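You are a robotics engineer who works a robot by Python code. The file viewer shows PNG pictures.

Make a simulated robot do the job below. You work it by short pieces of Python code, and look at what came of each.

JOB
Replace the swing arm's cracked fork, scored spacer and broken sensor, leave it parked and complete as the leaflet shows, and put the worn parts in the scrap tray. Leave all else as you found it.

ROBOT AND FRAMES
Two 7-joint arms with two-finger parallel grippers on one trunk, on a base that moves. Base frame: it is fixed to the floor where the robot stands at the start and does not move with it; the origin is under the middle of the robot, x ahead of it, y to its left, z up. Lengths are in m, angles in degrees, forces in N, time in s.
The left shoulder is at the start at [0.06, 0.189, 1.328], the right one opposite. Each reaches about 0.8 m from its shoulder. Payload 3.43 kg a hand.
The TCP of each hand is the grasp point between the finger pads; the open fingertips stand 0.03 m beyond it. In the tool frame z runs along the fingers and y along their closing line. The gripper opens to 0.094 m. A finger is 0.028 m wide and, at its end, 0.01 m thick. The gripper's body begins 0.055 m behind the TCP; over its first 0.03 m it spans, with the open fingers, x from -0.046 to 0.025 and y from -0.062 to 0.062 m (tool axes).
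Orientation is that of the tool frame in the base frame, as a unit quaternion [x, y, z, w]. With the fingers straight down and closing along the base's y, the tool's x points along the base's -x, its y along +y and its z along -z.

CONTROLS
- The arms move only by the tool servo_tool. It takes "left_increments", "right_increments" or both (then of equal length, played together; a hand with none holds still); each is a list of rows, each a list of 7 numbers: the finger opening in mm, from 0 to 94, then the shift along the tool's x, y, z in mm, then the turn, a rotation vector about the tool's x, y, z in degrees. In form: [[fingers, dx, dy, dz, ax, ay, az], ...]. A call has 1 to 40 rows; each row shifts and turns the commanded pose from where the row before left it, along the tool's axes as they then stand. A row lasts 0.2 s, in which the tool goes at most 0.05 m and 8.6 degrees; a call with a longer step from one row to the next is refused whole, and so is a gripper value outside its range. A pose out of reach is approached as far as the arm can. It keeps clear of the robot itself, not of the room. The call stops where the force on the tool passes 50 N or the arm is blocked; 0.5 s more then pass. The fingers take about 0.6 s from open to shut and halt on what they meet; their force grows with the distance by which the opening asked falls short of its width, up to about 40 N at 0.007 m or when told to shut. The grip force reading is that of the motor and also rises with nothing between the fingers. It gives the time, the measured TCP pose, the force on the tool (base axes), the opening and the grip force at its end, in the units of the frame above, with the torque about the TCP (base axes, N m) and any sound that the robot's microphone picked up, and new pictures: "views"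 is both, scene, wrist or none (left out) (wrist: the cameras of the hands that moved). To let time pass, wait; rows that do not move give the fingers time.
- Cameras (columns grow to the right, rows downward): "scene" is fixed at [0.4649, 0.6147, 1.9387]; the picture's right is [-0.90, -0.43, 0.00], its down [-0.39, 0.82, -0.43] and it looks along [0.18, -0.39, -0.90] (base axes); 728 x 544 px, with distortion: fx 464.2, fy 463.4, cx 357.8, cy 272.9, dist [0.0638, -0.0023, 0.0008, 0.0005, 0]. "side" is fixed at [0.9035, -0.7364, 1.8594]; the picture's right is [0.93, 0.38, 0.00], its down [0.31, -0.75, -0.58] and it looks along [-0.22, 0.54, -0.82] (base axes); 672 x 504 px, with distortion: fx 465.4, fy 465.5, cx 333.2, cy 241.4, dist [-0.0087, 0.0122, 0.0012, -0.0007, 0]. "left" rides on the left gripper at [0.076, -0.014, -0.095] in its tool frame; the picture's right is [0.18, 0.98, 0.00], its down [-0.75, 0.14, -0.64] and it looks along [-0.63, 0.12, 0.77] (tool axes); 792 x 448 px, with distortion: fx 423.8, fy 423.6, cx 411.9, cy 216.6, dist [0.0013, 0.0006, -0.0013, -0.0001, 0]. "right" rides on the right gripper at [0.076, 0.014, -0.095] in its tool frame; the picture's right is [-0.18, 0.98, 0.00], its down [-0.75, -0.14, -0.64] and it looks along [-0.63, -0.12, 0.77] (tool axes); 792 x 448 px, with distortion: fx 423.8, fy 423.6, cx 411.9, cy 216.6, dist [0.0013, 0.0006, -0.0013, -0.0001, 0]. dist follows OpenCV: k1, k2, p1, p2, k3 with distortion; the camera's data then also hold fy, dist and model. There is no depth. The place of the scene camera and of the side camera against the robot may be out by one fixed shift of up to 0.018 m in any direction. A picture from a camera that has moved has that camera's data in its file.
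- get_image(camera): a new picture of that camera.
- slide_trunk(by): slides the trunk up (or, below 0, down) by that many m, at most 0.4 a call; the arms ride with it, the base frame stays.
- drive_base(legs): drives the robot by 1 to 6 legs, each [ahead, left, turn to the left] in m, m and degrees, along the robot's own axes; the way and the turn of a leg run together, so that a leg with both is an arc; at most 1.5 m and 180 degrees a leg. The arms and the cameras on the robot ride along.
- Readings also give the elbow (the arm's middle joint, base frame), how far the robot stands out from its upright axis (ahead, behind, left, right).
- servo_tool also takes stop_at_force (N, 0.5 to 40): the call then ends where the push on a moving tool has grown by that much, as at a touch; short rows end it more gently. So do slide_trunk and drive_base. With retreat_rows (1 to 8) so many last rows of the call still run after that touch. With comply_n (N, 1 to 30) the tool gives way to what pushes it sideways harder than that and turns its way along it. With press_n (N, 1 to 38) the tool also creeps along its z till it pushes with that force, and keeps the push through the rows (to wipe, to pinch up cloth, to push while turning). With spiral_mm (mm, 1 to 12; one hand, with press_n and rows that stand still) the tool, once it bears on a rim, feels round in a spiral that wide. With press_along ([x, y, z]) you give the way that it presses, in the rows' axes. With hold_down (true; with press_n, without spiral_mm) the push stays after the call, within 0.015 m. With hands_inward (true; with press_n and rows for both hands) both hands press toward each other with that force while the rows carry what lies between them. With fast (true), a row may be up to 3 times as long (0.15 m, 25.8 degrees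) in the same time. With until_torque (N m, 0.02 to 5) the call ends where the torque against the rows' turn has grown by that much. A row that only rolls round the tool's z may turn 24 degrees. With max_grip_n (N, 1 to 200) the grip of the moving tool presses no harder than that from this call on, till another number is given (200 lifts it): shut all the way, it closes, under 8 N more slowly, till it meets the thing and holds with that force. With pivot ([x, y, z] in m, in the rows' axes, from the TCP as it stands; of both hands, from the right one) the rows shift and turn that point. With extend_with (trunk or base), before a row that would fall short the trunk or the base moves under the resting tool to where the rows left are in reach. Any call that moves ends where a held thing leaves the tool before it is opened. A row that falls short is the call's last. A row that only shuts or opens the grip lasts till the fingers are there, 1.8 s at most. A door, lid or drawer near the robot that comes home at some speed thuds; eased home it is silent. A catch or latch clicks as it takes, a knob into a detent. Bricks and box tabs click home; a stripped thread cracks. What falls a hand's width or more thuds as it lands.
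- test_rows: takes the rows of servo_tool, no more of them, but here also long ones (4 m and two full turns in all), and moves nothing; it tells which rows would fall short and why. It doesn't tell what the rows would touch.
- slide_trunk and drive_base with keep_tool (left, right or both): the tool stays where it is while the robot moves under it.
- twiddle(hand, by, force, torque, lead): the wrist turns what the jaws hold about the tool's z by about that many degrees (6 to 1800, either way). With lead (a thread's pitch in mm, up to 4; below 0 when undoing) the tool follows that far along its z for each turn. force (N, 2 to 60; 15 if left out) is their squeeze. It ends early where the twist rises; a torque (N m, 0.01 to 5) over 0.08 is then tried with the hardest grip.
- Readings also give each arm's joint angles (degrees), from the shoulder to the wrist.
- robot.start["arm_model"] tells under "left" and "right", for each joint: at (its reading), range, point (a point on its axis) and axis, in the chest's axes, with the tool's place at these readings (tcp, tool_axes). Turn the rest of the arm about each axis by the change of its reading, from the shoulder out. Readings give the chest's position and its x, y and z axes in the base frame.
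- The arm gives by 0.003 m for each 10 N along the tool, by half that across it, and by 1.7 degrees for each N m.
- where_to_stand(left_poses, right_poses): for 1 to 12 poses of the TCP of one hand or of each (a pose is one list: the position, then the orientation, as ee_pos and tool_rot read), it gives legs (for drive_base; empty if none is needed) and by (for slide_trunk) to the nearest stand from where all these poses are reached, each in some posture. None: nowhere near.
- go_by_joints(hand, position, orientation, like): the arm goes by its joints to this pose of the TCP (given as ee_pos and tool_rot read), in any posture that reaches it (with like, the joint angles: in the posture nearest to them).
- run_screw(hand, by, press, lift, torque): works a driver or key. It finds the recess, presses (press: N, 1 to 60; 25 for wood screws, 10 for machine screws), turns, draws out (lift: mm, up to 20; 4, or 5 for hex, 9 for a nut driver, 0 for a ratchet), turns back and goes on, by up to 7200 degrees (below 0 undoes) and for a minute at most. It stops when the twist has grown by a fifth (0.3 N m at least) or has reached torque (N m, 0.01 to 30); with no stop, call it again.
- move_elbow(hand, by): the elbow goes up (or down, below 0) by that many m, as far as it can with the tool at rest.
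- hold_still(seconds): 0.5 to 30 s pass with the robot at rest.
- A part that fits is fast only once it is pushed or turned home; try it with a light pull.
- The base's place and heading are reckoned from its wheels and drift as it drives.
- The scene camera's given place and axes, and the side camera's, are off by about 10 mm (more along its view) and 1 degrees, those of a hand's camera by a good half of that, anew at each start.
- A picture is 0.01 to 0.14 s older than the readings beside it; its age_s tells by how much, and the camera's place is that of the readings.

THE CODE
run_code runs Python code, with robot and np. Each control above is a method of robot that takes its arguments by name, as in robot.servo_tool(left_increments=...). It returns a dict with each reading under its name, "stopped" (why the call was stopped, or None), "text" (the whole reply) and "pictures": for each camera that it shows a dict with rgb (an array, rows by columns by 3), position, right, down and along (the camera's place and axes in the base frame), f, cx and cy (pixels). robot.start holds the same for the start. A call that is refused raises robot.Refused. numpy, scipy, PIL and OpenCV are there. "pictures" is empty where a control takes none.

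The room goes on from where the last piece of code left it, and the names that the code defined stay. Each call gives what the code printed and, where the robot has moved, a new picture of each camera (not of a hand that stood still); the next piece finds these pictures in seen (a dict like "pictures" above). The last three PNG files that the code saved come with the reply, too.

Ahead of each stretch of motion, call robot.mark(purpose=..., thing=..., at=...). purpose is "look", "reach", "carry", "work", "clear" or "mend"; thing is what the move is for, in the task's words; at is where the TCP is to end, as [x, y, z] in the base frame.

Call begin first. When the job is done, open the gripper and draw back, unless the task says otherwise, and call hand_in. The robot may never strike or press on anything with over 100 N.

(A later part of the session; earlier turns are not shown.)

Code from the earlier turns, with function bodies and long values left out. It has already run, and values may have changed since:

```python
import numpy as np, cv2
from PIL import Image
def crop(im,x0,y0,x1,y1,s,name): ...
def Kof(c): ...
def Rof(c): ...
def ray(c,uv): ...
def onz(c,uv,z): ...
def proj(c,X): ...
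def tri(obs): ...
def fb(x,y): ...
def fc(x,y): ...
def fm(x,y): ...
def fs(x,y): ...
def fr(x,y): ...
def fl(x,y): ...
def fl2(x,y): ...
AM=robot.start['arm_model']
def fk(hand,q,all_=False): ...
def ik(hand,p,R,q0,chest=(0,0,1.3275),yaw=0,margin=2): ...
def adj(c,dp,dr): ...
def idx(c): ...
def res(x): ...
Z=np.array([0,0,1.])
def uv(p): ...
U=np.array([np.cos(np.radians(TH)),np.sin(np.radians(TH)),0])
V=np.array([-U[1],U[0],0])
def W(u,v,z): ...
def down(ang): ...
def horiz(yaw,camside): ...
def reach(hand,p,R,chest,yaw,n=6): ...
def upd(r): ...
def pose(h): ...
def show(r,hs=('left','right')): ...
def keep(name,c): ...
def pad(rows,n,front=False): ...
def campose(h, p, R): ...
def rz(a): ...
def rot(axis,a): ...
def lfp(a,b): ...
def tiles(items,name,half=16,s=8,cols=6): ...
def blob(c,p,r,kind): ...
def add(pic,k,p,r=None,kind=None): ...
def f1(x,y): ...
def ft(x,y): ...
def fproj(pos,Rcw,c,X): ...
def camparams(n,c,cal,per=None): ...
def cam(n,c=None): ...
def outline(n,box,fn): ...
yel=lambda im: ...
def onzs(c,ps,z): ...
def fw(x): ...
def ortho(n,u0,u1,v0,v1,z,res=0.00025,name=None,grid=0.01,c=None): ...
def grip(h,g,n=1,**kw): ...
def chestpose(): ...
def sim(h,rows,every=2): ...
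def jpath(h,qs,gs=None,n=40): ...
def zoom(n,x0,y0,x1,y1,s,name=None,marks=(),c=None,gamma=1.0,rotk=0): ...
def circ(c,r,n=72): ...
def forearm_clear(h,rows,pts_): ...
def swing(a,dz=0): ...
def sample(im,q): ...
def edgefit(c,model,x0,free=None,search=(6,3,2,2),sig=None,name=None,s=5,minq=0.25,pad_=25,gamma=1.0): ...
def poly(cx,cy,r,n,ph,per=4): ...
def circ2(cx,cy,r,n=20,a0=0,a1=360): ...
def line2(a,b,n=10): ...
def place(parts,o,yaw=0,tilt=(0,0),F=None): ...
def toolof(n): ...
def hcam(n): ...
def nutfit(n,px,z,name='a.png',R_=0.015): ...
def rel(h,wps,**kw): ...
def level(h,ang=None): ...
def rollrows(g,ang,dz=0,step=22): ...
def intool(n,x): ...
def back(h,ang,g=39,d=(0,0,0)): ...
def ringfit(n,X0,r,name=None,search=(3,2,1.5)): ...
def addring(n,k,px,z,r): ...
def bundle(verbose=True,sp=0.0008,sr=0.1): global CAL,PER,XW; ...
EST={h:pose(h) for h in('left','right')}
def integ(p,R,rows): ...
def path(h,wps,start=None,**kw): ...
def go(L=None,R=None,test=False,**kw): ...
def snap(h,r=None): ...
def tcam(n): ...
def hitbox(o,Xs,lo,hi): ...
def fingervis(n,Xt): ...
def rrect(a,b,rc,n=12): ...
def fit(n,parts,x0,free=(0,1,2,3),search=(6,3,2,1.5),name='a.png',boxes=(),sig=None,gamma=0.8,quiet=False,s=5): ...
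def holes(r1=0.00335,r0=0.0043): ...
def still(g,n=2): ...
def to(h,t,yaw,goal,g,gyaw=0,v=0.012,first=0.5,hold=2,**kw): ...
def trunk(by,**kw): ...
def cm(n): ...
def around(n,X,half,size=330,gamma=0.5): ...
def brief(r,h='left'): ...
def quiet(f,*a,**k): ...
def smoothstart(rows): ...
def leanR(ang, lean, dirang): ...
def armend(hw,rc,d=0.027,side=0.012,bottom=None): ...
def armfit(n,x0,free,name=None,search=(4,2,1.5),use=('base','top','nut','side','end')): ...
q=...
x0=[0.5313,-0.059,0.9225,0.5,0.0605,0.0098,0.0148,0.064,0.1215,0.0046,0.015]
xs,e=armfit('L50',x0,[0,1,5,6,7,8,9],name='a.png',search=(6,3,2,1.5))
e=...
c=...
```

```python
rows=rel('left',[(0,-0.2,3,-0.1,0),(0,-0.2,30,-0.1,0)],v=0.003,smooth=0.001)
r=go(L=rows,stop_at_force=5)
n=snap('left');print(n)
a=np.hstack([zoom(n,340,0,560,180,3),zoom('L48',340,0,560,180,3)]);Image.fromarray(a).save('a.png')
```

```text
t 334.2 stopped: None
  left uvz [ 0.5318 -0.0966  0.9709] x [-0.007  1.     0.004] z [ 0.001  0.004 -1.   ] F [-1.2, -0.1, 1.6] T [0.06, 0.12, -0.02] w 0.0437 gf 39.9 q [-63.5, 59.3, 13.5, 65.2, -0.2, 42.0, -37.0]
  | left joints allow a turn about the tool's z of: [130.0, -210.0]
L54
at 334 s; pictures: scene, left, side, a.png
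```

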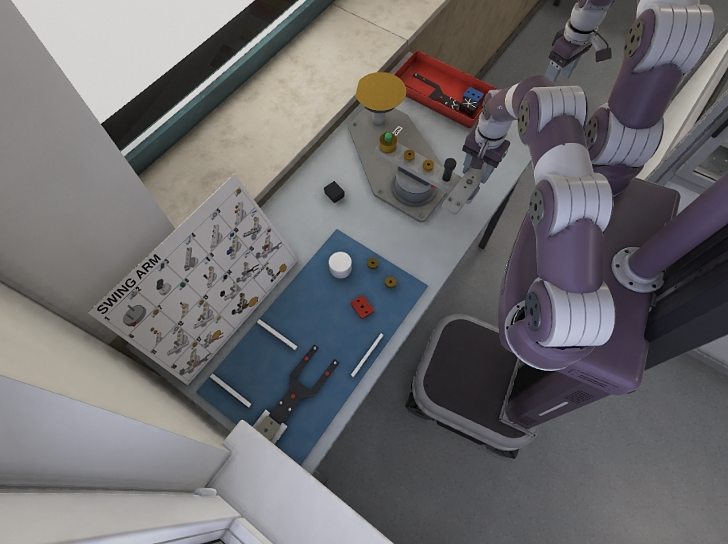

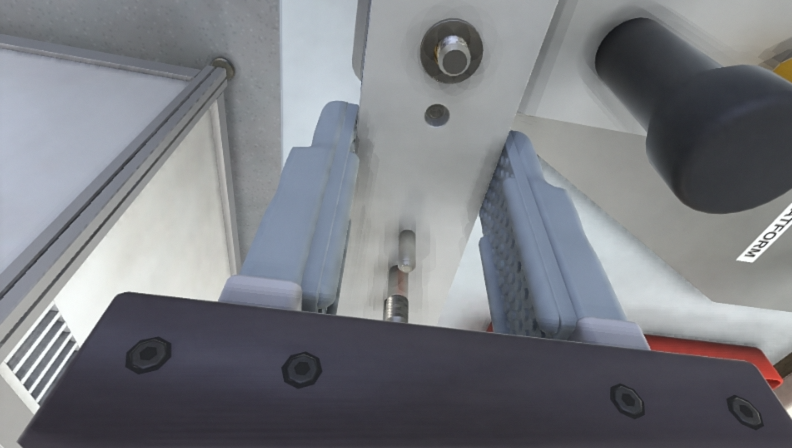

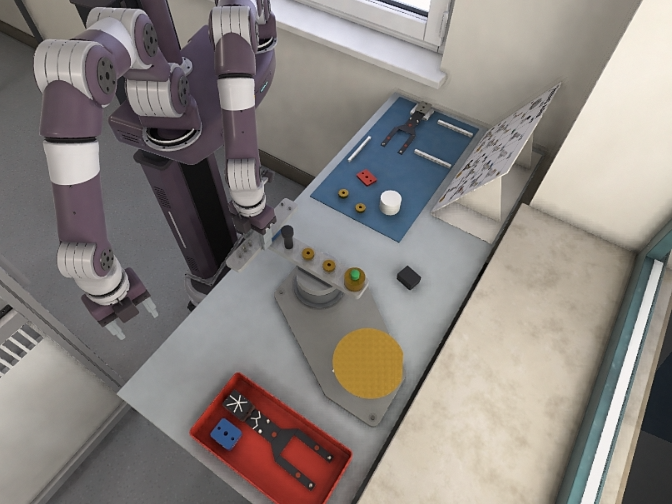

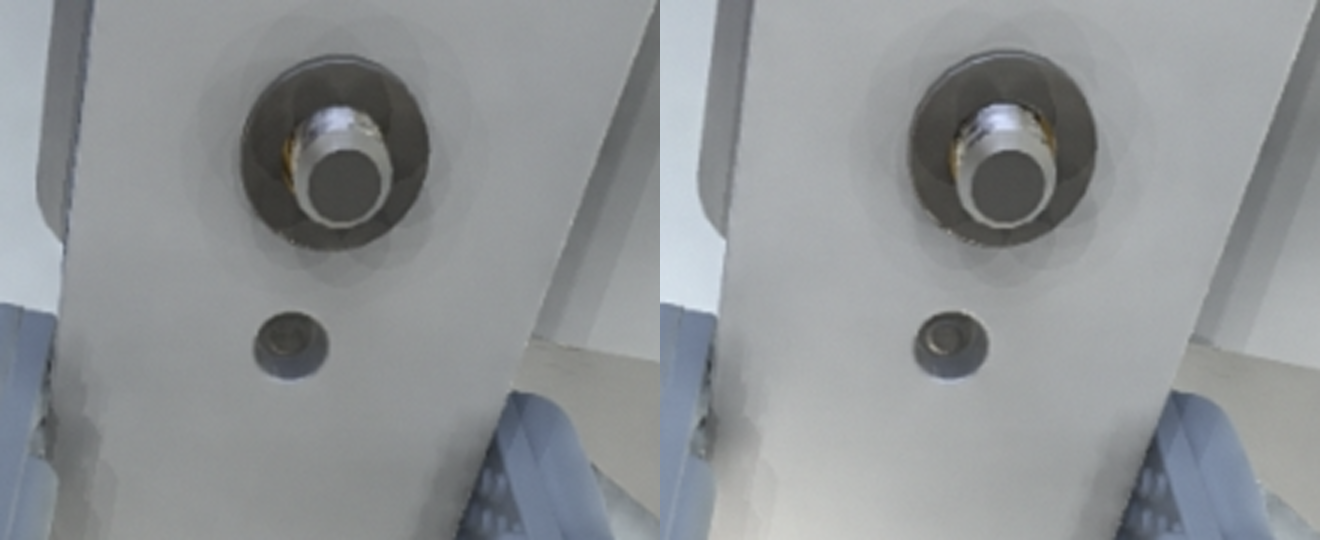

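```python
def pp(x):
    if isinstance(x,tuple) and len(x)==2 and np.shape(x[0])==(3,): return ('pose',np.round(uv(x[0]),4),round(np.degrees(np.arctan2(x[1][:,0]@V,x[1][:,0]@U)),1),np.round(uv(x[1][:,2]),3))
    if isinstance(x,(tuple,list)): return [pp(a) for a in x]
    return x
for k in('NUT2','NUTC_OFF','NUT1','NUTF_OFF','CLAMP_DOWN','CLAMP_POSE','CLAMP_UP','SENS_OLD','SENS_UP'): print(k,pp(globals()[k]))
print(AM['left']['range'],AM['right']['range'])
for n in('R20','R21'):
    print(uv(onz(hcam(n),(663,114) if n=='R20' else (752,193),0.819)))
print(uv(onz(hcam('R20'),(534,226),0.819)))
```

```text
NUT2 ('pose', array([0.6349, 0.2189, 0.8401]), np.float64(-140.0), array([ 0., -0., -1.]))
NUTC_OFF ('pose', array([ 0.5303, -0.0583,  0.9967]), np.float64(-70.2), array([ 0.001,  0.001, -1.   ]))
NUT1 ('pose', array([0.5631, 0.2362, 0.8406]), np.float64(-160.3), array([-0.001,  0.004, -1.   ]))
NUTF_OFF ('pose', array([ 0.5338, -0.1431,  1.0151]), np.float64(-74.6), array([-0.   , -0.004, -1.   ]))
CLAMP_DOWN ('pose', array([0.5864, 0.3348, 0.8355]), np.float64(159.9), array([ 0.004,  0.001, -1.   ]))
CLAMP_POSE ('pose', array([ 0.5345, -0.1424,  0.9953]), np.float64(91.1), array([ 0.002, -0.001, -1.   ]))
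CLAMP_UP ['L29', ('pose', array([ 0.5336, -0.1431,  1.0234]), np.float64(91.2), array([ 0.001, -0.   , -1.   ]))]
SENS_OLD ['R14', ('pose', array([0.5296, 0.0164, 0.9905]), np.float64(-178.3), array([ 0.001, -0.001, -1.   ]))]
SENS_UP R15
[[-129.0, 129.0], [-18.0, 155.0], [-26.0, 95.0], [2.0, 147.0], [-164.0, 164.0], [-115.0, 55.0], [-172.0, 172.0]] [[-129.0, 129.0], [-18.0, 155.0], [-26.0, 95.0], [2.0, 147.0], [-164.0, 164.0], [-115.0, 55.0], [-172.0, 172.0]]
[0.5637 0.2359 0.819 ]
[0.5631 0.2358 0.819 ]
[0.6348 0.2165 0.819 ]
at 334 s; pictures: none, as the robot has not moved
```

```python
p,R=EST['left']
robot.mark(purpose='clear',thing='cross link',at=list(p+Z*0.055))
r=go(L=[[54,0,0,0,0,0,0]]*2)
tg=W(0.6349,0.2182,0.88)
robot.mark(purpose='reach',thing='link nut',at=list(W(0.6349,0.2182,0.84)))
rows=path('left',[(p+Z*0.055,R,54),(W(0.555,0.06,1.035),down(150),48),(tg+Z*0.05-V*0.02,down(210),44),(tg,down(220),44)],v=0.04,w=8,g0=54,smooth=0.02)+still(44,2)
go(L=rows,test=True)
r=go(L=rows)
n=snap('left');print(n,proj(hcam(n),W(0.635,0.218,0.819)))
xn=nutfit(n,proj(hcam(n),W(0.635,0.218,0.819)).ravel(),0.819)
```

```text
t 335.4 stopped: None
  left uvz [ 0.532  -0.097   0.9711] x [-0.008  1.     0.004] z [-0.002  0.004 -1.   ] F [0.0, -0.6, 0.2] T [0.02, 0.02, -0.01] w 0.0535 gf 0.0 q [-63.5, 59.3, 13.5, 65.2, -0.2, 42.0, -37.0]
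  | left joints allow a turn about the tool's z of: [130.0, -210.0]
22 rows: every row is in reach
t 339.9 stopped: None
  left uvz [0.6333 0.2194 0.8782] x [-0.765 -0.644  0.001] z [ 0.002 -0.004 -1.   ] F [0.2, -0.7, 0.5] T [-0.02, 0.03, 0.0] w 0.0446 gf 0.2 q [-22.6, 58.7, 26.6, 75.5, 0.6, 19.0, 50.9]
  | left joints allow a turn about the tool's z of: [220.0, -120.0]
L55 [415.351  111.5888]
L55 nut [0.6342 0.2186 0.8188 2.49  ] res 0.06 in tool mm [ 0.5861 -1.1529 58.8858]
at 340 s; pictures: scene, left, side, a.png
```

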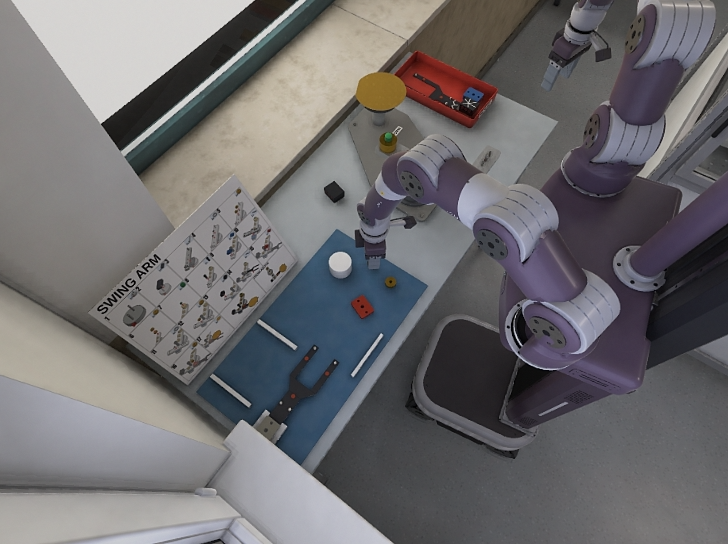

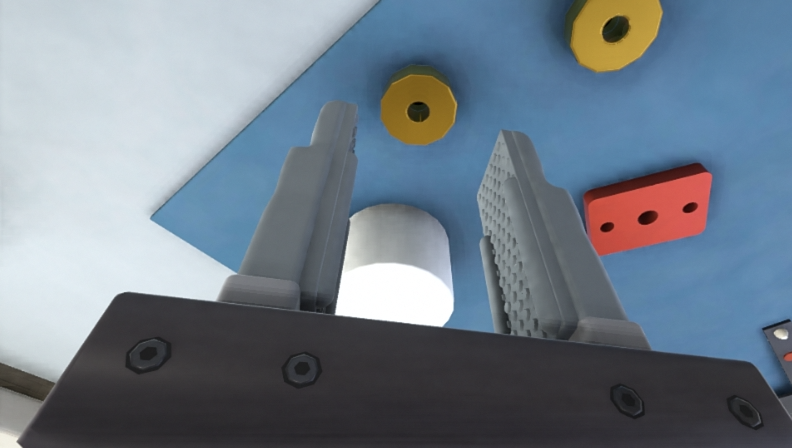

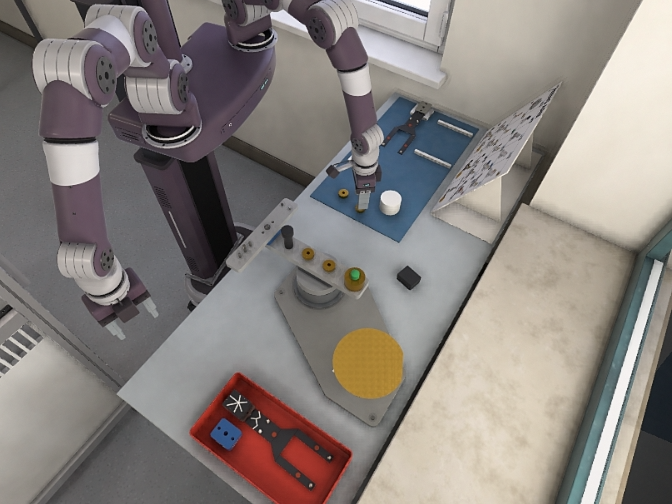

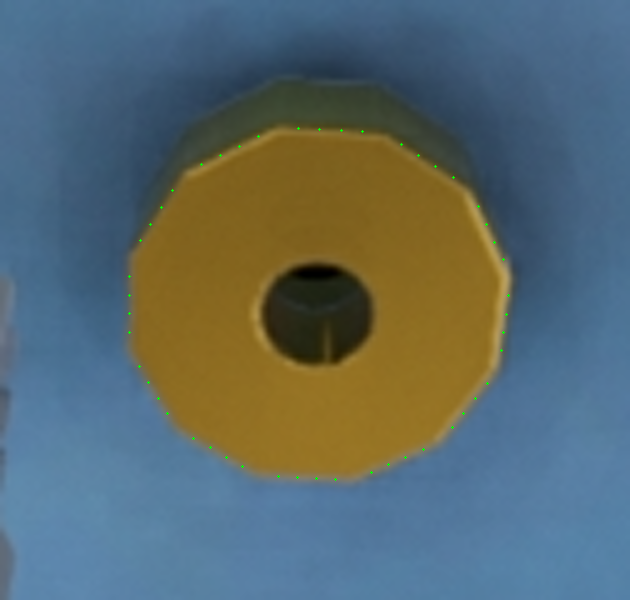

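```python
t=intool(n,xn)
r=to('left',t,-7.4,(0.6,-0.3,19.5),38,gyaw=0,v=0.014,hold=1)
n=snap('left');xn=nutfit(n,proj(hcam(n),W(*xn[:3])).ravel(),0.819)
```

```text
t 341.2 stopped: None
  left uvz [0.6345 0.2164 0.8395] x [-0.676 -0.737 -0.007] z [ 0.008  0.002 -1.   ] F [0.3, -0.4, -0.9] T [0.01, -0.01, -0.01] w 0.0381 gf 0.0 q [-23.1, 65.7, 26.3, 70.2, 0.0, 17.3, 59.4]
  | left joints allow a turn about the tool's z of: [230.0, -110.0]
L56 nut [0.6338 0.2175 0.8163 2.372 ] res 0.11 in tool mm [-1.5488  0.5881 20.9314]
at 341 s; pictures: scene, left, side, a.png
```

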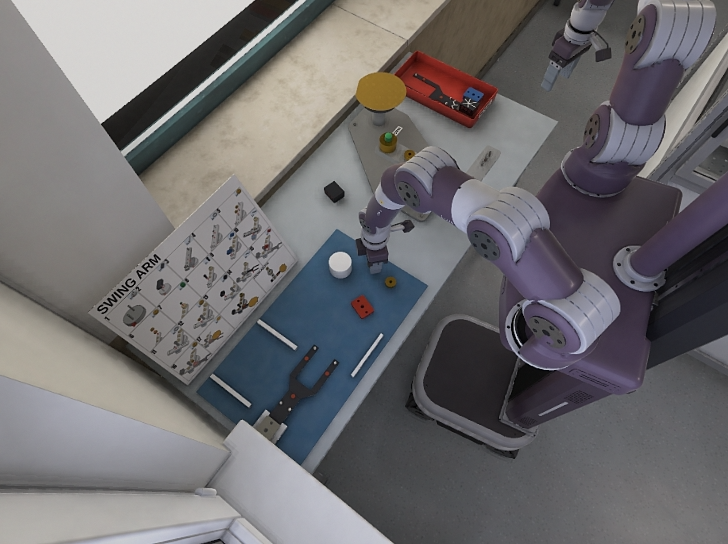

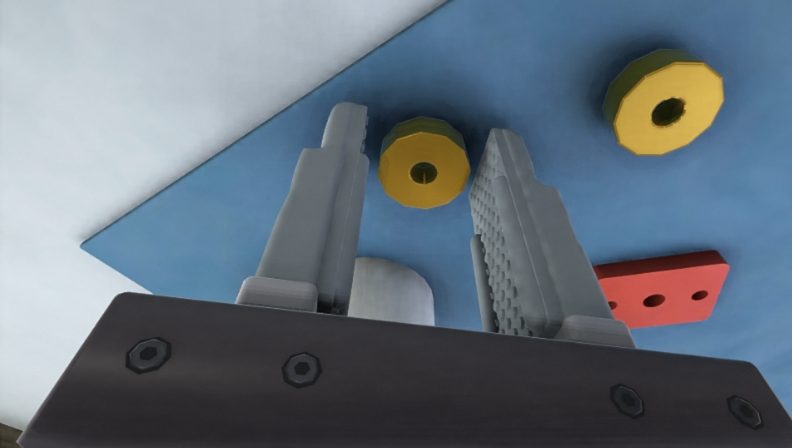

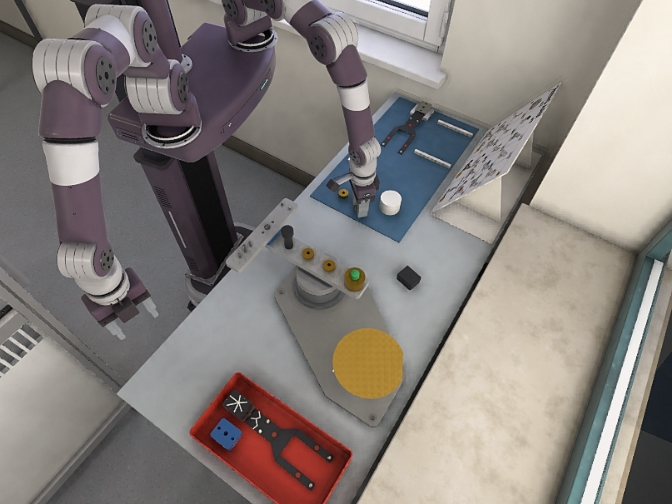

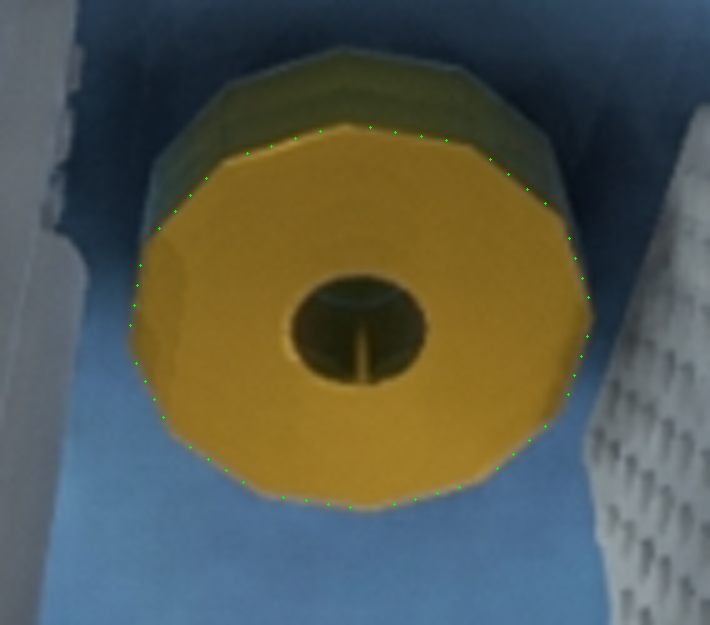

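```python
r=go(L=[[34,-1.7,0.8,0.4,0,0,0],[32,0,0,0,0,0,0],[0,0,0,0,0,0,0]],max_grip_n=200)
n=snap('left');xn=nutfit(n,proj(hcam(n),W(*xn[:3])).ravel(),0.819);tN=intool(n,xn);print(proj(hcam(n),W(*xn[:3])))
```

```text
t 342.0 stopped: None
  left uvz [0.6347 0.2179 0.8372] x [-0.676 -0.737 -0.005] z [ 0.006  0.001 -1.   ] F [-0.6, 0.3, -0.7] T [-0.01, 0.01, -0.01] w 0.0279 gf 39.8 q [-22.9, 66.0, 26.1, 69.9, -0.2, 17.6, 59.3]
  | left joints allow a turn about the tool's z of: [230.0, -110.0]
L57 nut [0.6351 0.2173 0.8186 2.6712] res 0.15 in tool mm [ 0.2732 -0.2107 19.4097]
[422.2205 170.3765]
at 342 s; pictures: scene, left, side, a.png
```

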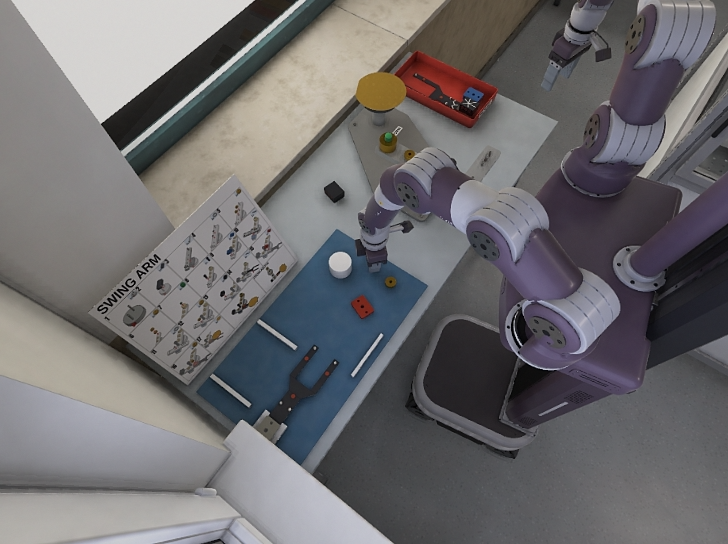

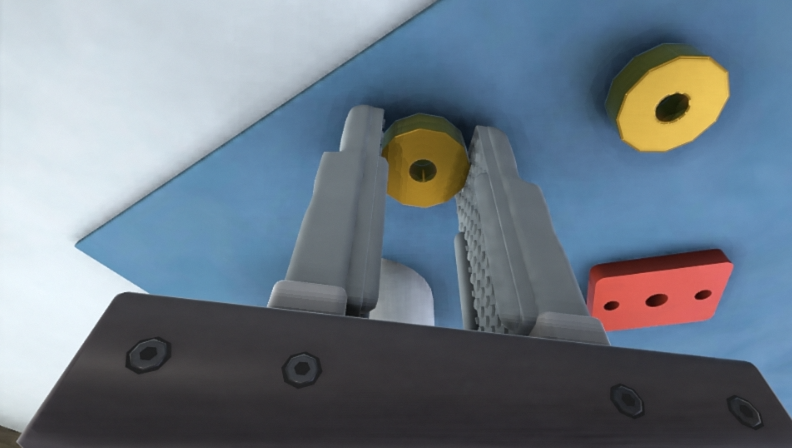

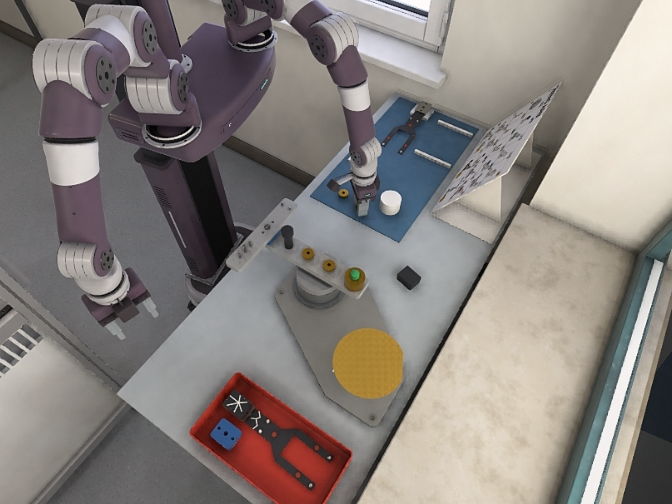

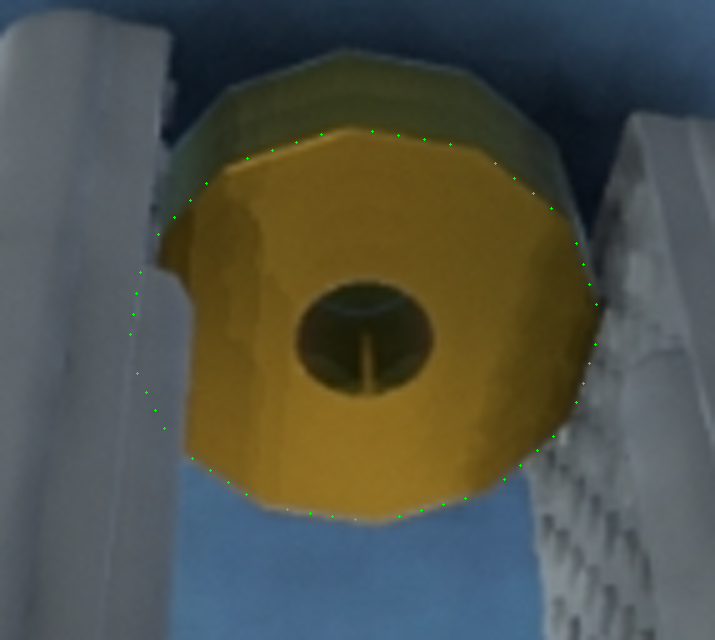

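```python
p,R=EST['left'];RN=down(295)
tg=W(0.5313,-0.0587,1.007)
robot.mark(purpose='carry',thing='link nut',at=list(W(0.5313,-0.0587,0.995)))
rows=path('left',[(p+Z*0.05,down(232),0),(W(0.575,0.10,1.02),down(265),0),(W(0.533,-0.035,1.035),down(292),0),(tg+Z*0.018,RN,0),(tg,RN,0)],v=0.04,w=8,smooth=0.02)+still(0,2)
sim('left',rows,3);go(L=rows,test=True)
r=go(L=rows)
n=snap('left');print(n)
```

```text
0 tcp [0.635 0.218 0.857] wrist [0.634 0.218 1.062] elbow [0.517 0.242 1.308] [-23.  63.  26.  72.  -0.  18.  61.] 0.0
3 tcp [0.609 0.167 0.943] wrist [0.608 0.167 1.148] elbow [0.484 0.211 1.387] [-31.  47.  27.  85.  -0.  21.  86.] 0.0
6 tcp [0.574 0.095 1.016] wrist [0.573 0.095 1.221] elbow [0.436 0.176 1.443] [-42.  36.  25.  91.  -0.  28. 116.] 0.0
9 tcp [ 0.541 -0.008  1.03 ] wrist [ 0.54  -0.008  1.235] elbow [0.407 0.122 1.434] [-55.  40.  20.  83.  -0.  36. 151.] 0.0
12 tcp [ 0.531 -0.06   1.005] wrist [ 0.53 -0.06  1.21] elbow [0.403 0.089 1.4  ] [-61.  49.  18.  74.  -0.  39. 165.] 0.0
14 tcp [ 0.531 -0.06   1.005] wrist [ 0.53 -0.06  1.21] elbow [0.403 0.089 1.4  ] [-61.  49.  18.  74.  -0.  39. 165.] 0.0
15 rows: every row is in reach
t 345.1 stopped: None
  left uvz [ 0.534  -0.0567  1.0066] x [ 0.426 -0.905  0.006] z [ 0.004 -0.004 -1.   ] F [-0.9, 0.7, -0.8] T [-0.04, -0.02, -0.03] w 0.0273 gf 39.8 q [-60.3, 48.0, 19.0, 74.7, 0.1, 37.8, 164.4]
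  | left joints allow a turn about the tool's z of: [330.0, 0.0]
L58
at 345 s; pictures: scene, left, side
```

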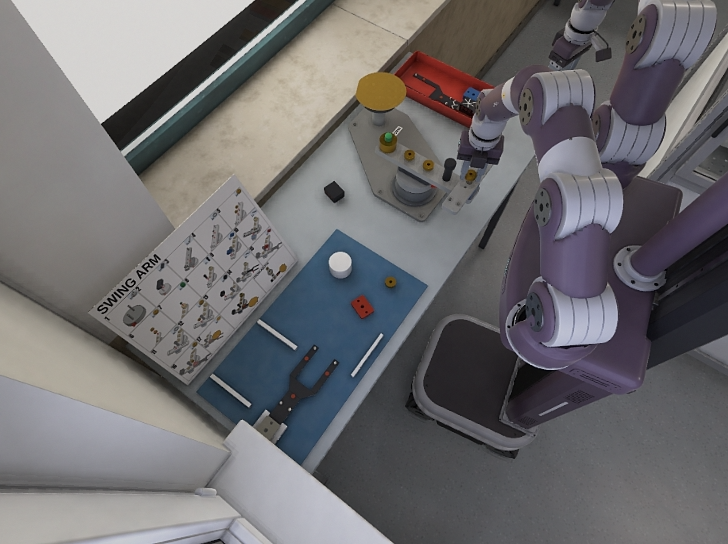

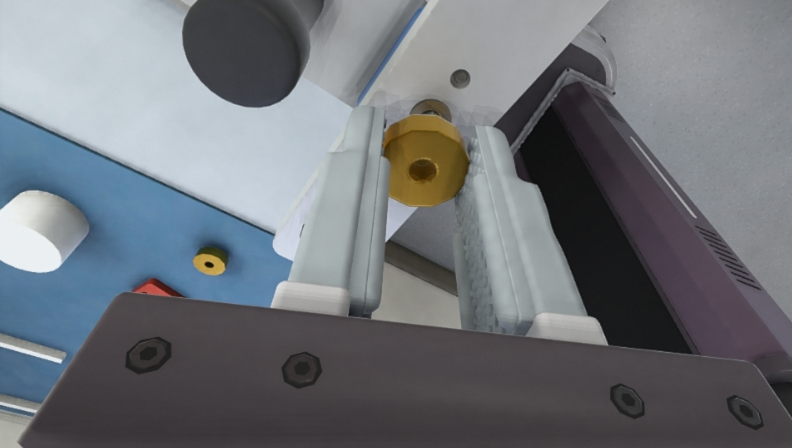

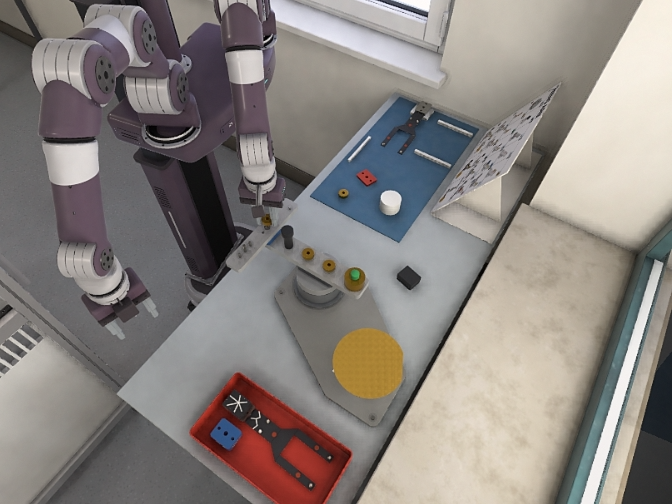

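```python
LK=[(line2((-0.05,-0.022),(-0.005,-0.022),12),0),(line2((-0.05,0.022),(0.0,0.022),12),0),(circ2(-0.019,0,0.0035,14),0)]
x,t,yw=fit(n,LK,[0.5313,-0.059,0.9526,90.5],name='a.png',search=(8,4,2,1.5))
x2,t2,yw2=fit(n,LK,[*x[:2],0.9526,x[3]],free=(0,1,3),name=None,search=(2,1.5))
xn=nutfit(n,(422,170),uv(pose('left')[0])[2]-0.0194,name='b.png');tN=intool(n,xn)
zoom(n,390,60,490,150,10,name='c.png',marks=[(place([(circ2(0,0,0.004,30),0.007),(circ2(0,0,0.004,30),0.0015)],x[:3])[0],(0,255,0))],c=hcam(n));
```

```text
L58 world [ 0.5308 -0.0586  0.9507] [90.29  0.    0.  ] | tool [ 0.44  2.55 54.55] yaw -155.02 res 0.08 n 34
L58 world [ 0.5313 -0.0591  0.9526] [90.9  0.   0. ] | tool [ 1.12  2.3  52.61] yaw -155.62 res 0.11 n 34
L58 nut [  0.5325  -0.0567   0.9849 -10.4414] res 0.33 in tool mm [-0.3686  0.0743 20.2504]
at 345 s; pictures: a.png, b.png, c.png
```

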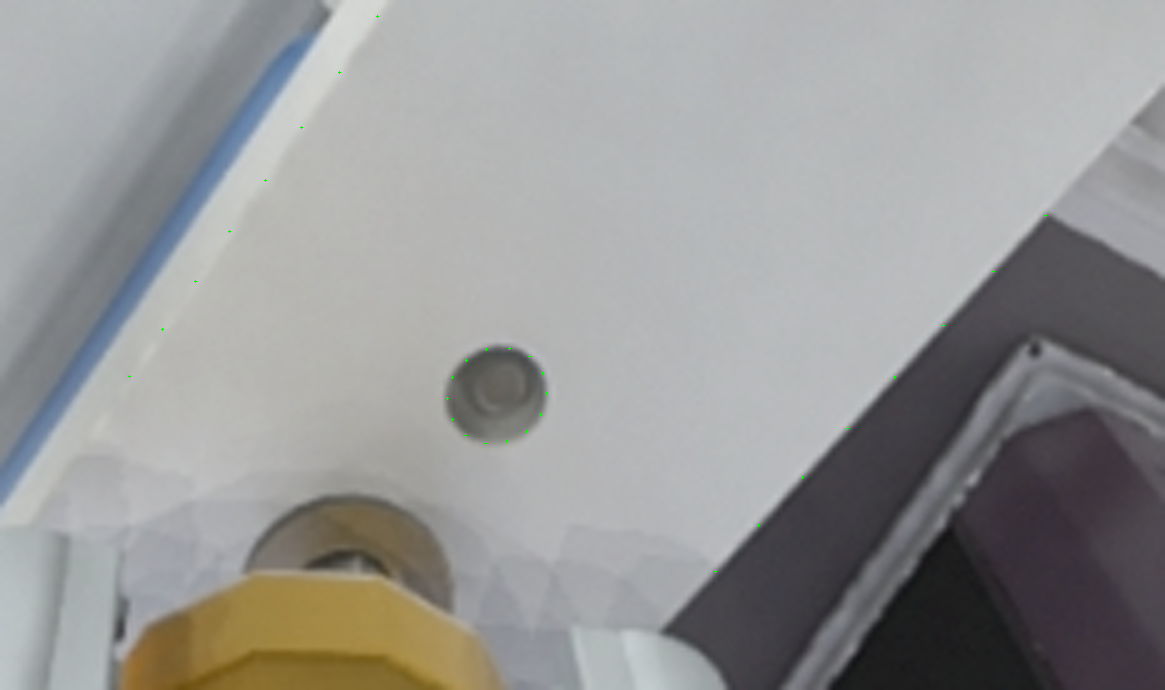

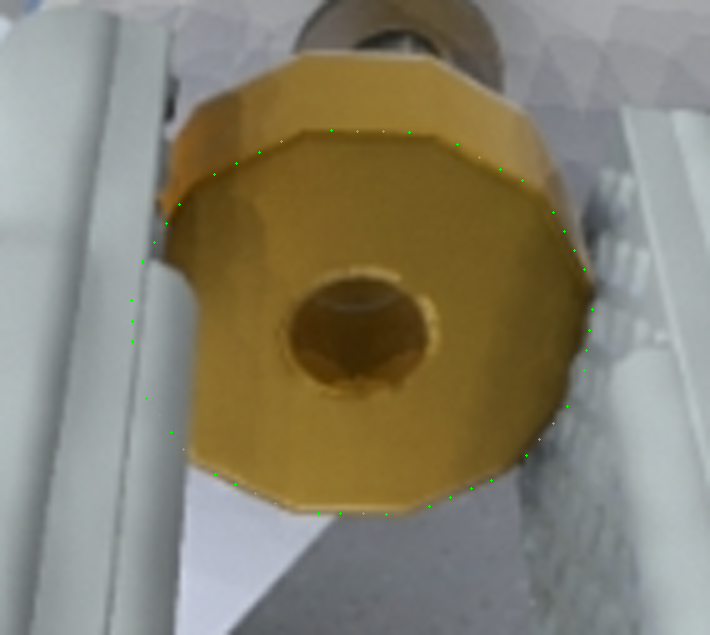

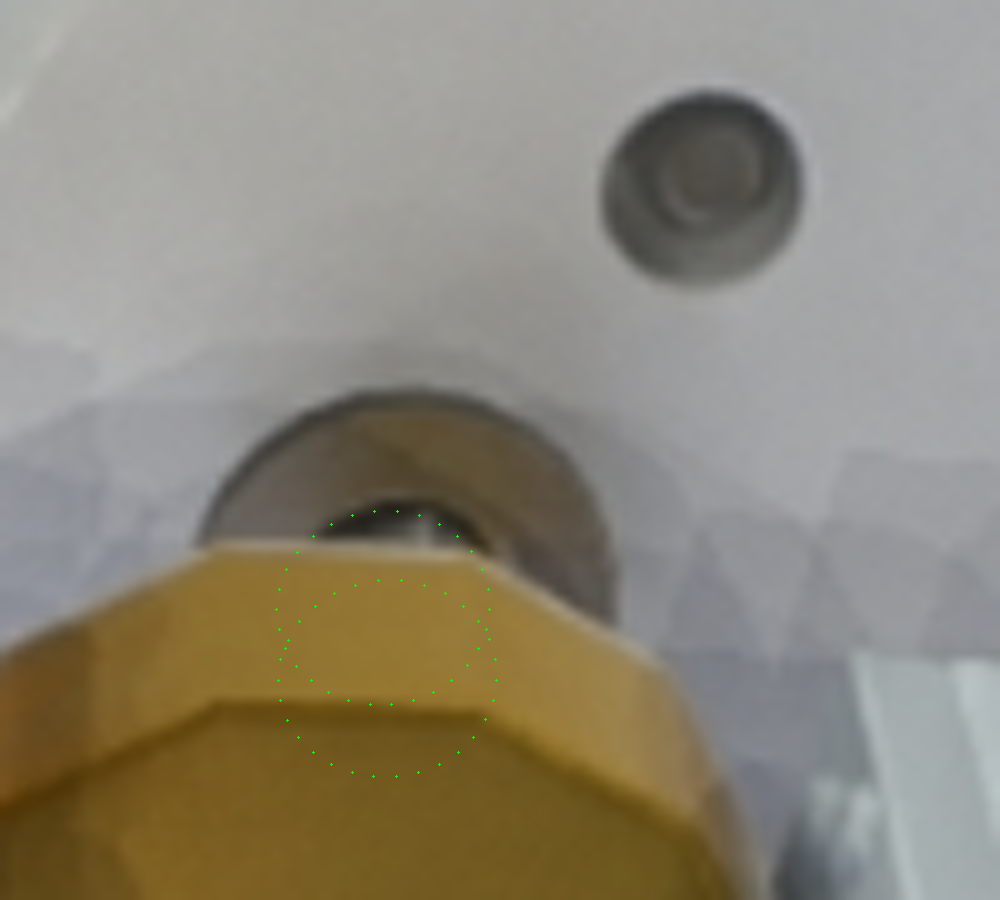

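```python
lv=level('left')
rows=rel('left',[(0.4,2.5,5,[lv[0]*.7,lv[1]*.7,0],0),(0.4,2.5,17,[lv[0]*.7,lv[1]*.7,0],0)],v=0.003,smooth=0.001)
r=go(L=rows,stop_at_force=4)
n=snap('left');print(n)
x,t,yw=fit(n,LK,[0.5313,-0.059,0.952,90.5],name='a.png',search=(6,4,2,1.5))
```

```text
t 347.2 stopped: stopped in row 8 (left hand): the force on the tool changed by as much as was asked; the commanded pose now lies on the row's line, as far along as the tool got
  left uvz [ 0.5309 -0.0592  0.995 ] x [ 0.426 -0.905 -0.002] z [-0.002  0.001 -1.   ] F [2.0, -0.3, 0.4] T [-0.02, 0.06, 0.03] w 0.0273 gf 39.9 q [-60.8, 49.9, 19.1, 73.5, -0.1, 37.4, 165.0]
  | left joints allow a turn about the tool's z of: [330.0, 0.0]
  | stopped in row 8 (left hand): the force on the tool changed by as much as was asked; the commanded pose now lies on the row's line, as far along as the tool got
L59
L59 world [ 0.5307 -0.0581  0.951 ] [90.38  0.    0.  ] | tool [-0.31 -0.38 42.08] yaw -155.16 res 0.1 n 33
at 347 s; pictures: scene, left, side, a.png
```

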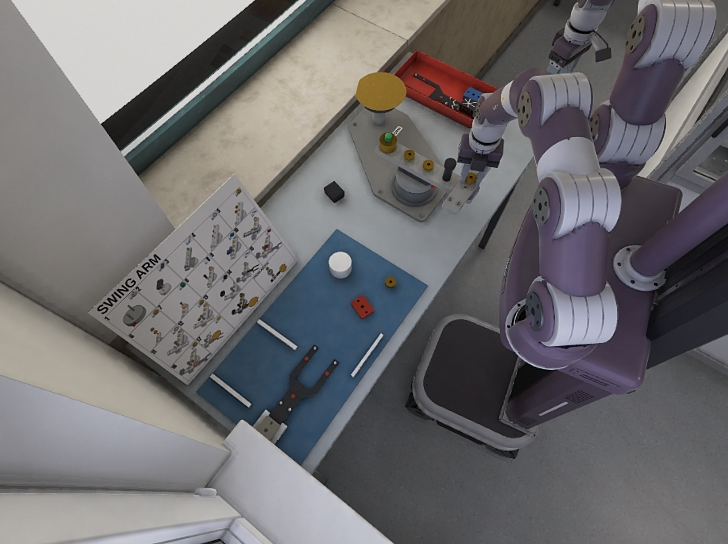

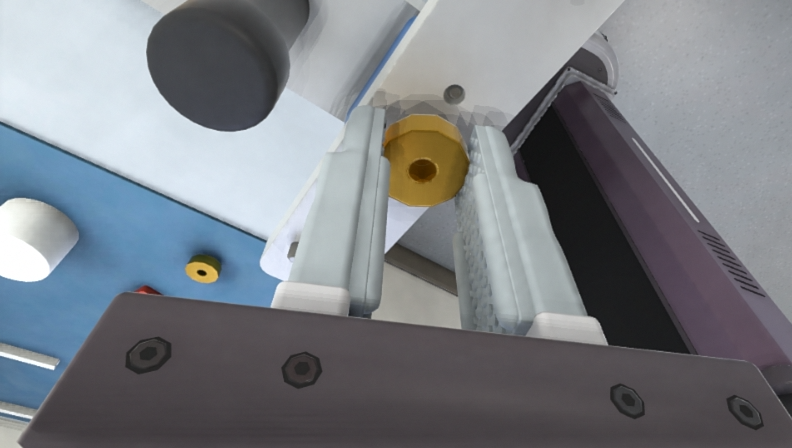

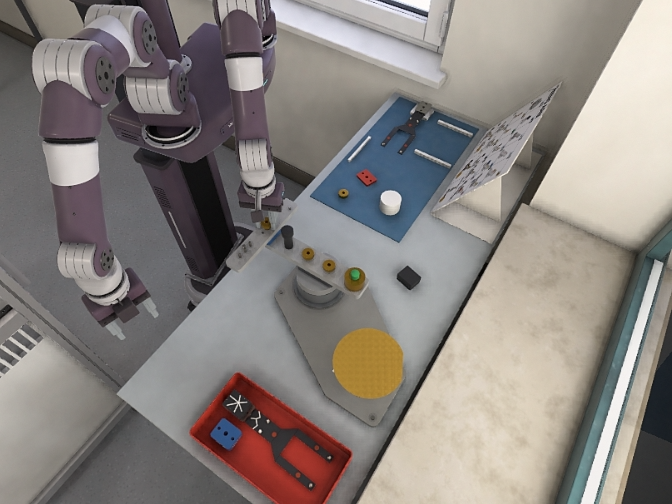

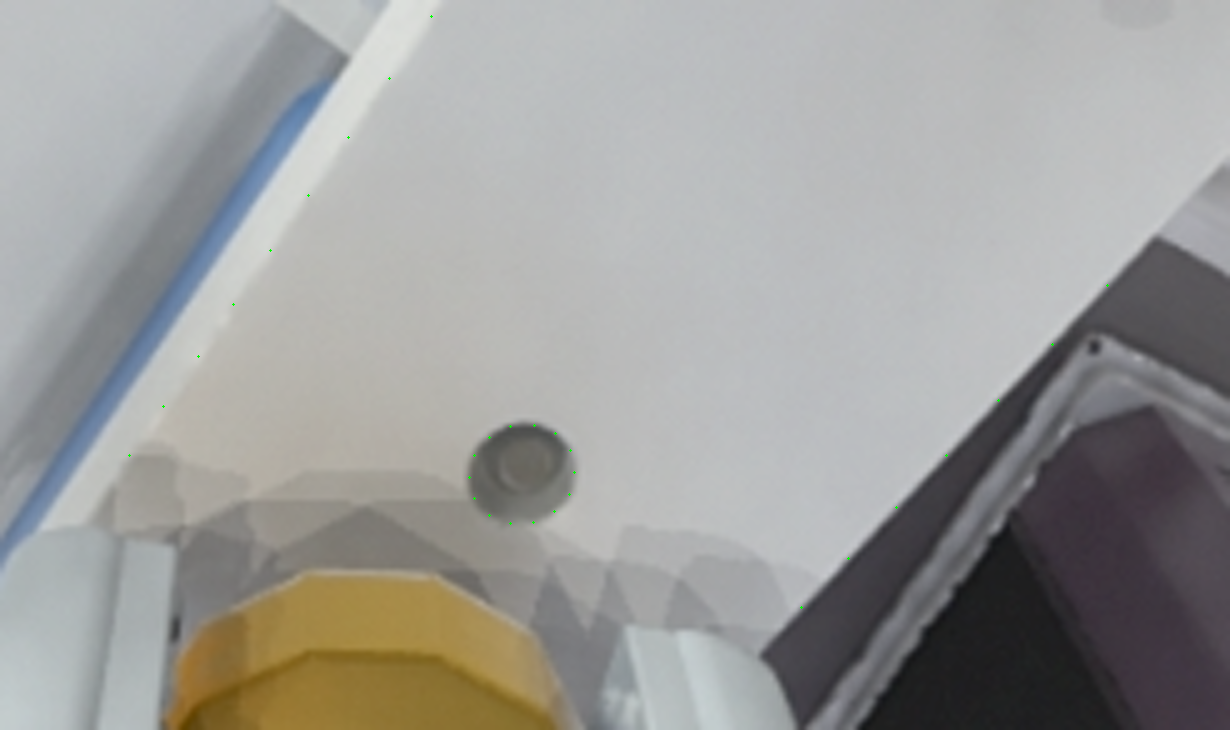

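```python
robot.mark(purpose='work',thing='link nut',at=list(W(0.5313,-0.0587,0.988)))
rows=[[0,0,0,0.8,0,0,0]]+rollrows(0,326,1.36)
r=go(L=rows,until_torque=0.3)
n=snap('left');print(n)
zoom(n,330,60,530,220,5,name='a.png');
```

```text
t 351.0 stopped: None
  left uvz [ 0.5293 -0.0592  0.9916] x [ 0.855 -0.518  0.002] z [ 0.002 -0.    -1.   ] F [3.2, 0.5, 3.0] T [0.0, -0.01, 0.0] w 0.0273 gf 40.0 q [-60.8, 49.3, 21.0, 72.1, 0.0, 37.5, -161.5]
  | left joints allow a turn about the tool's z of: [10.0, -330.0]
L60
at 351 s; pictures: scene, left, side, a.png
```

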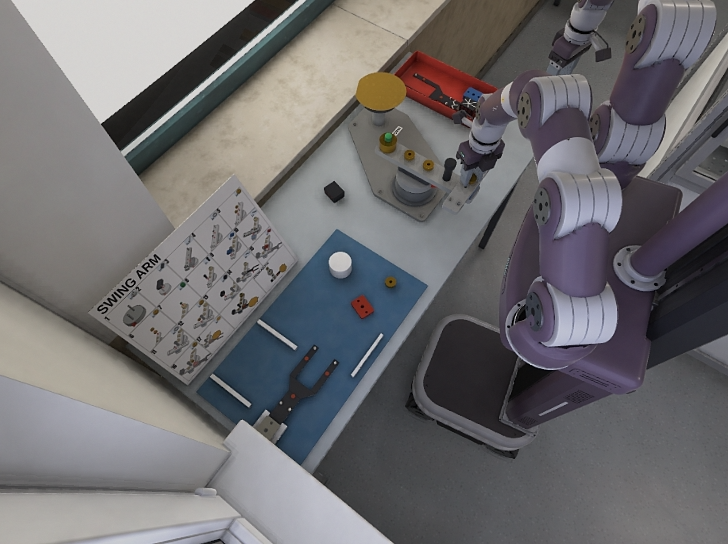

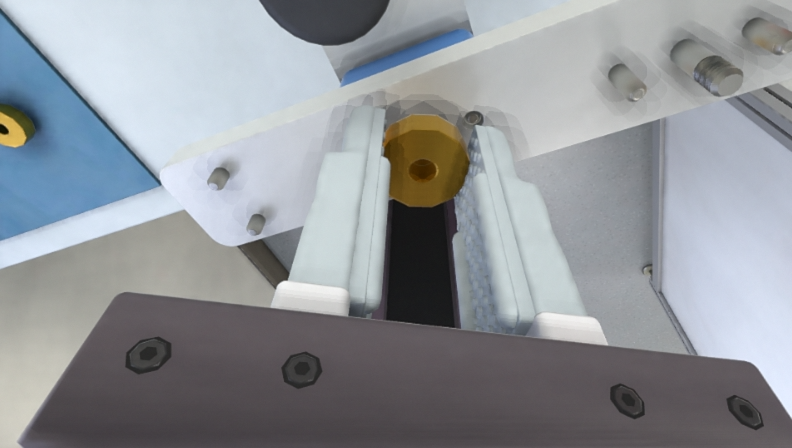

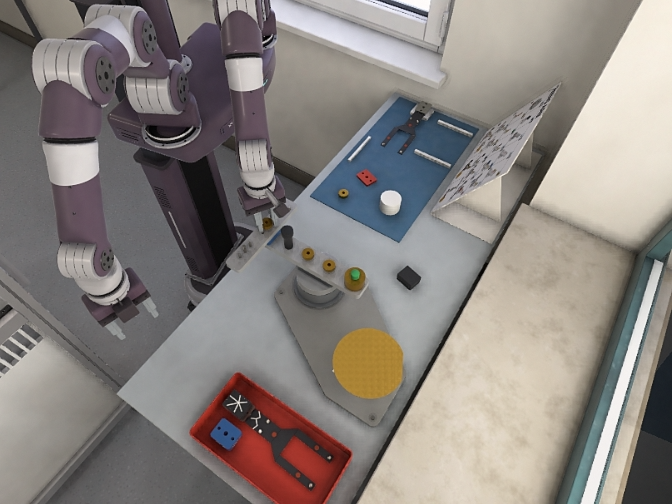

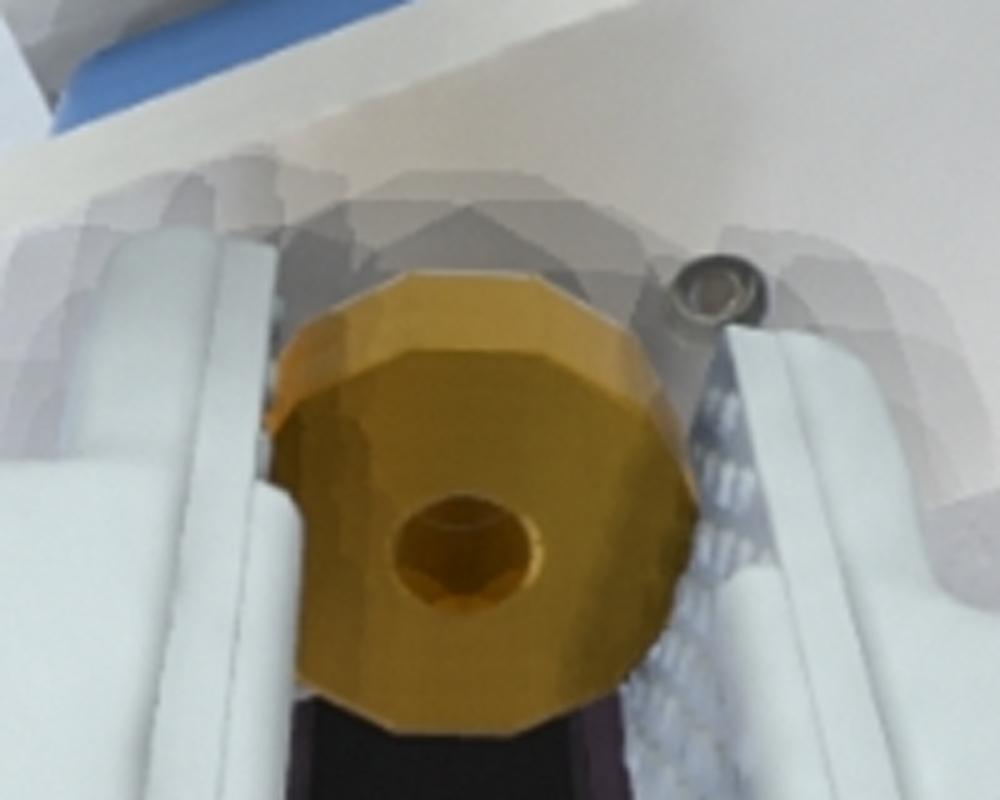

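```python
p,R=pose('left');d=R.T@np.array([0.45,0.05,0])
r=go(L=[[0,float(d[0]),float(d[1]),-1.9,0,0,0]]+still(0,3))
print(r.get('left_mean force'))
```

```text
t 351.9 stopped: None
  left uvz [ 0.5293 -0.0589  0.9917] x [ 0.856 -0.517  0.001] z [-0.001 -0.004 -1.   ] F [0.5, -1.8, -2.9] T [-0.08, -0.04, -0.01] w 0.0273 gf 39.7 q [-60.7, 49.1, 21.1, 72.2, 0.1, 37.4, -161.6]
  | left joints allow a turn about the tool's z of: [10.0, -330.0]
[0.99, -1.77, -2.85]
at 352 s; pictures: scene, side
```

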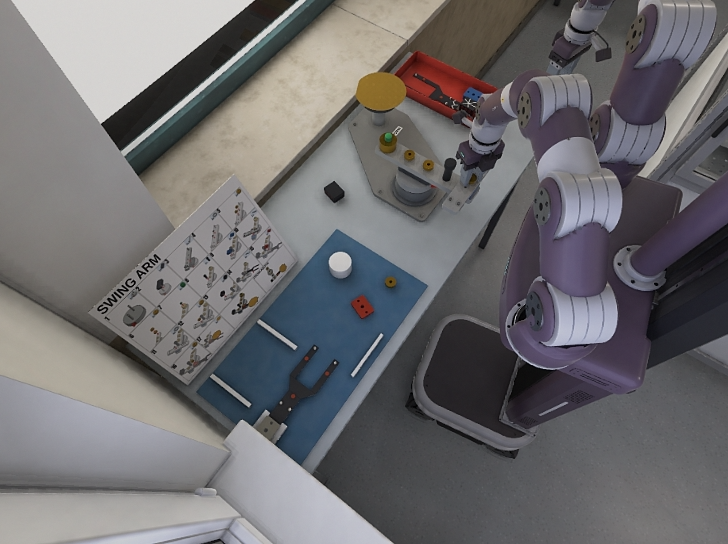

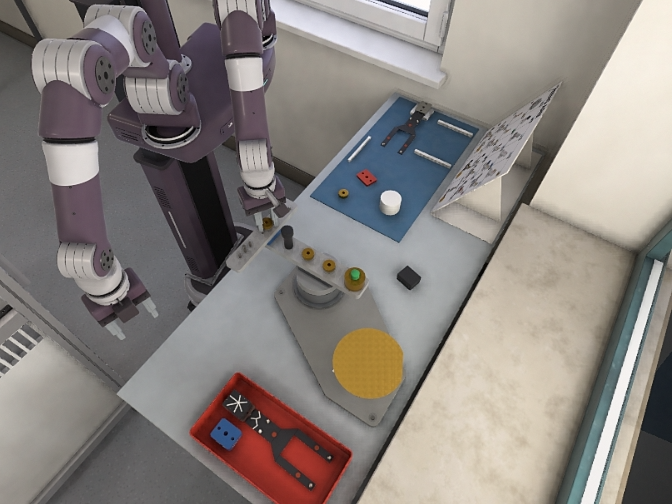

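```python
def stroke(h,ang=326,d=(0,0,0),tq=0.3,pitch=1.5):
    r=quiet(back,h,-ang,39,d);brief(r,h)
    r=quiet(go,L=rollrows(0,ang,pitch*ang/360),until_torque=tq);brief(r,h);print('   q7',r[h+'_joint angles'][6],[l for l in r['text'].split('\n') if 'sound' in l or 'heard' in l or 'click' in l])
    return r
p,R=pose('left');d=R.T@np.array([0.1,-0.25,-0.8])
r=stroke('left',d=d)
if not r['stopped']: r=stroke('left')
n=snap('left');zoom(n,330,60,530,220,5,name='a.png');
```

```text
F [3.1, -0.4, 0.5] T [0.01, -0.03, 0.05] w 0.0273 z 0.9929 None
   F [-1.4, 2.0, 0.5] T [-0.09, -0.03, 0.06] w 0.0273 z 0.9921 None
   q7 -161.5 []
   F [3.9, 0.4, -1.1] T [-0.07, -0.04, 0.03] w 0.0285 z 0.9902 None
   F [4.3, 1.5, 2.4] T [0.08, -0.33, 0.02] w 0.0271 z 0.991 None
   q7 -161.0 []
at 368 s; pictures: scene, side, a.png
```

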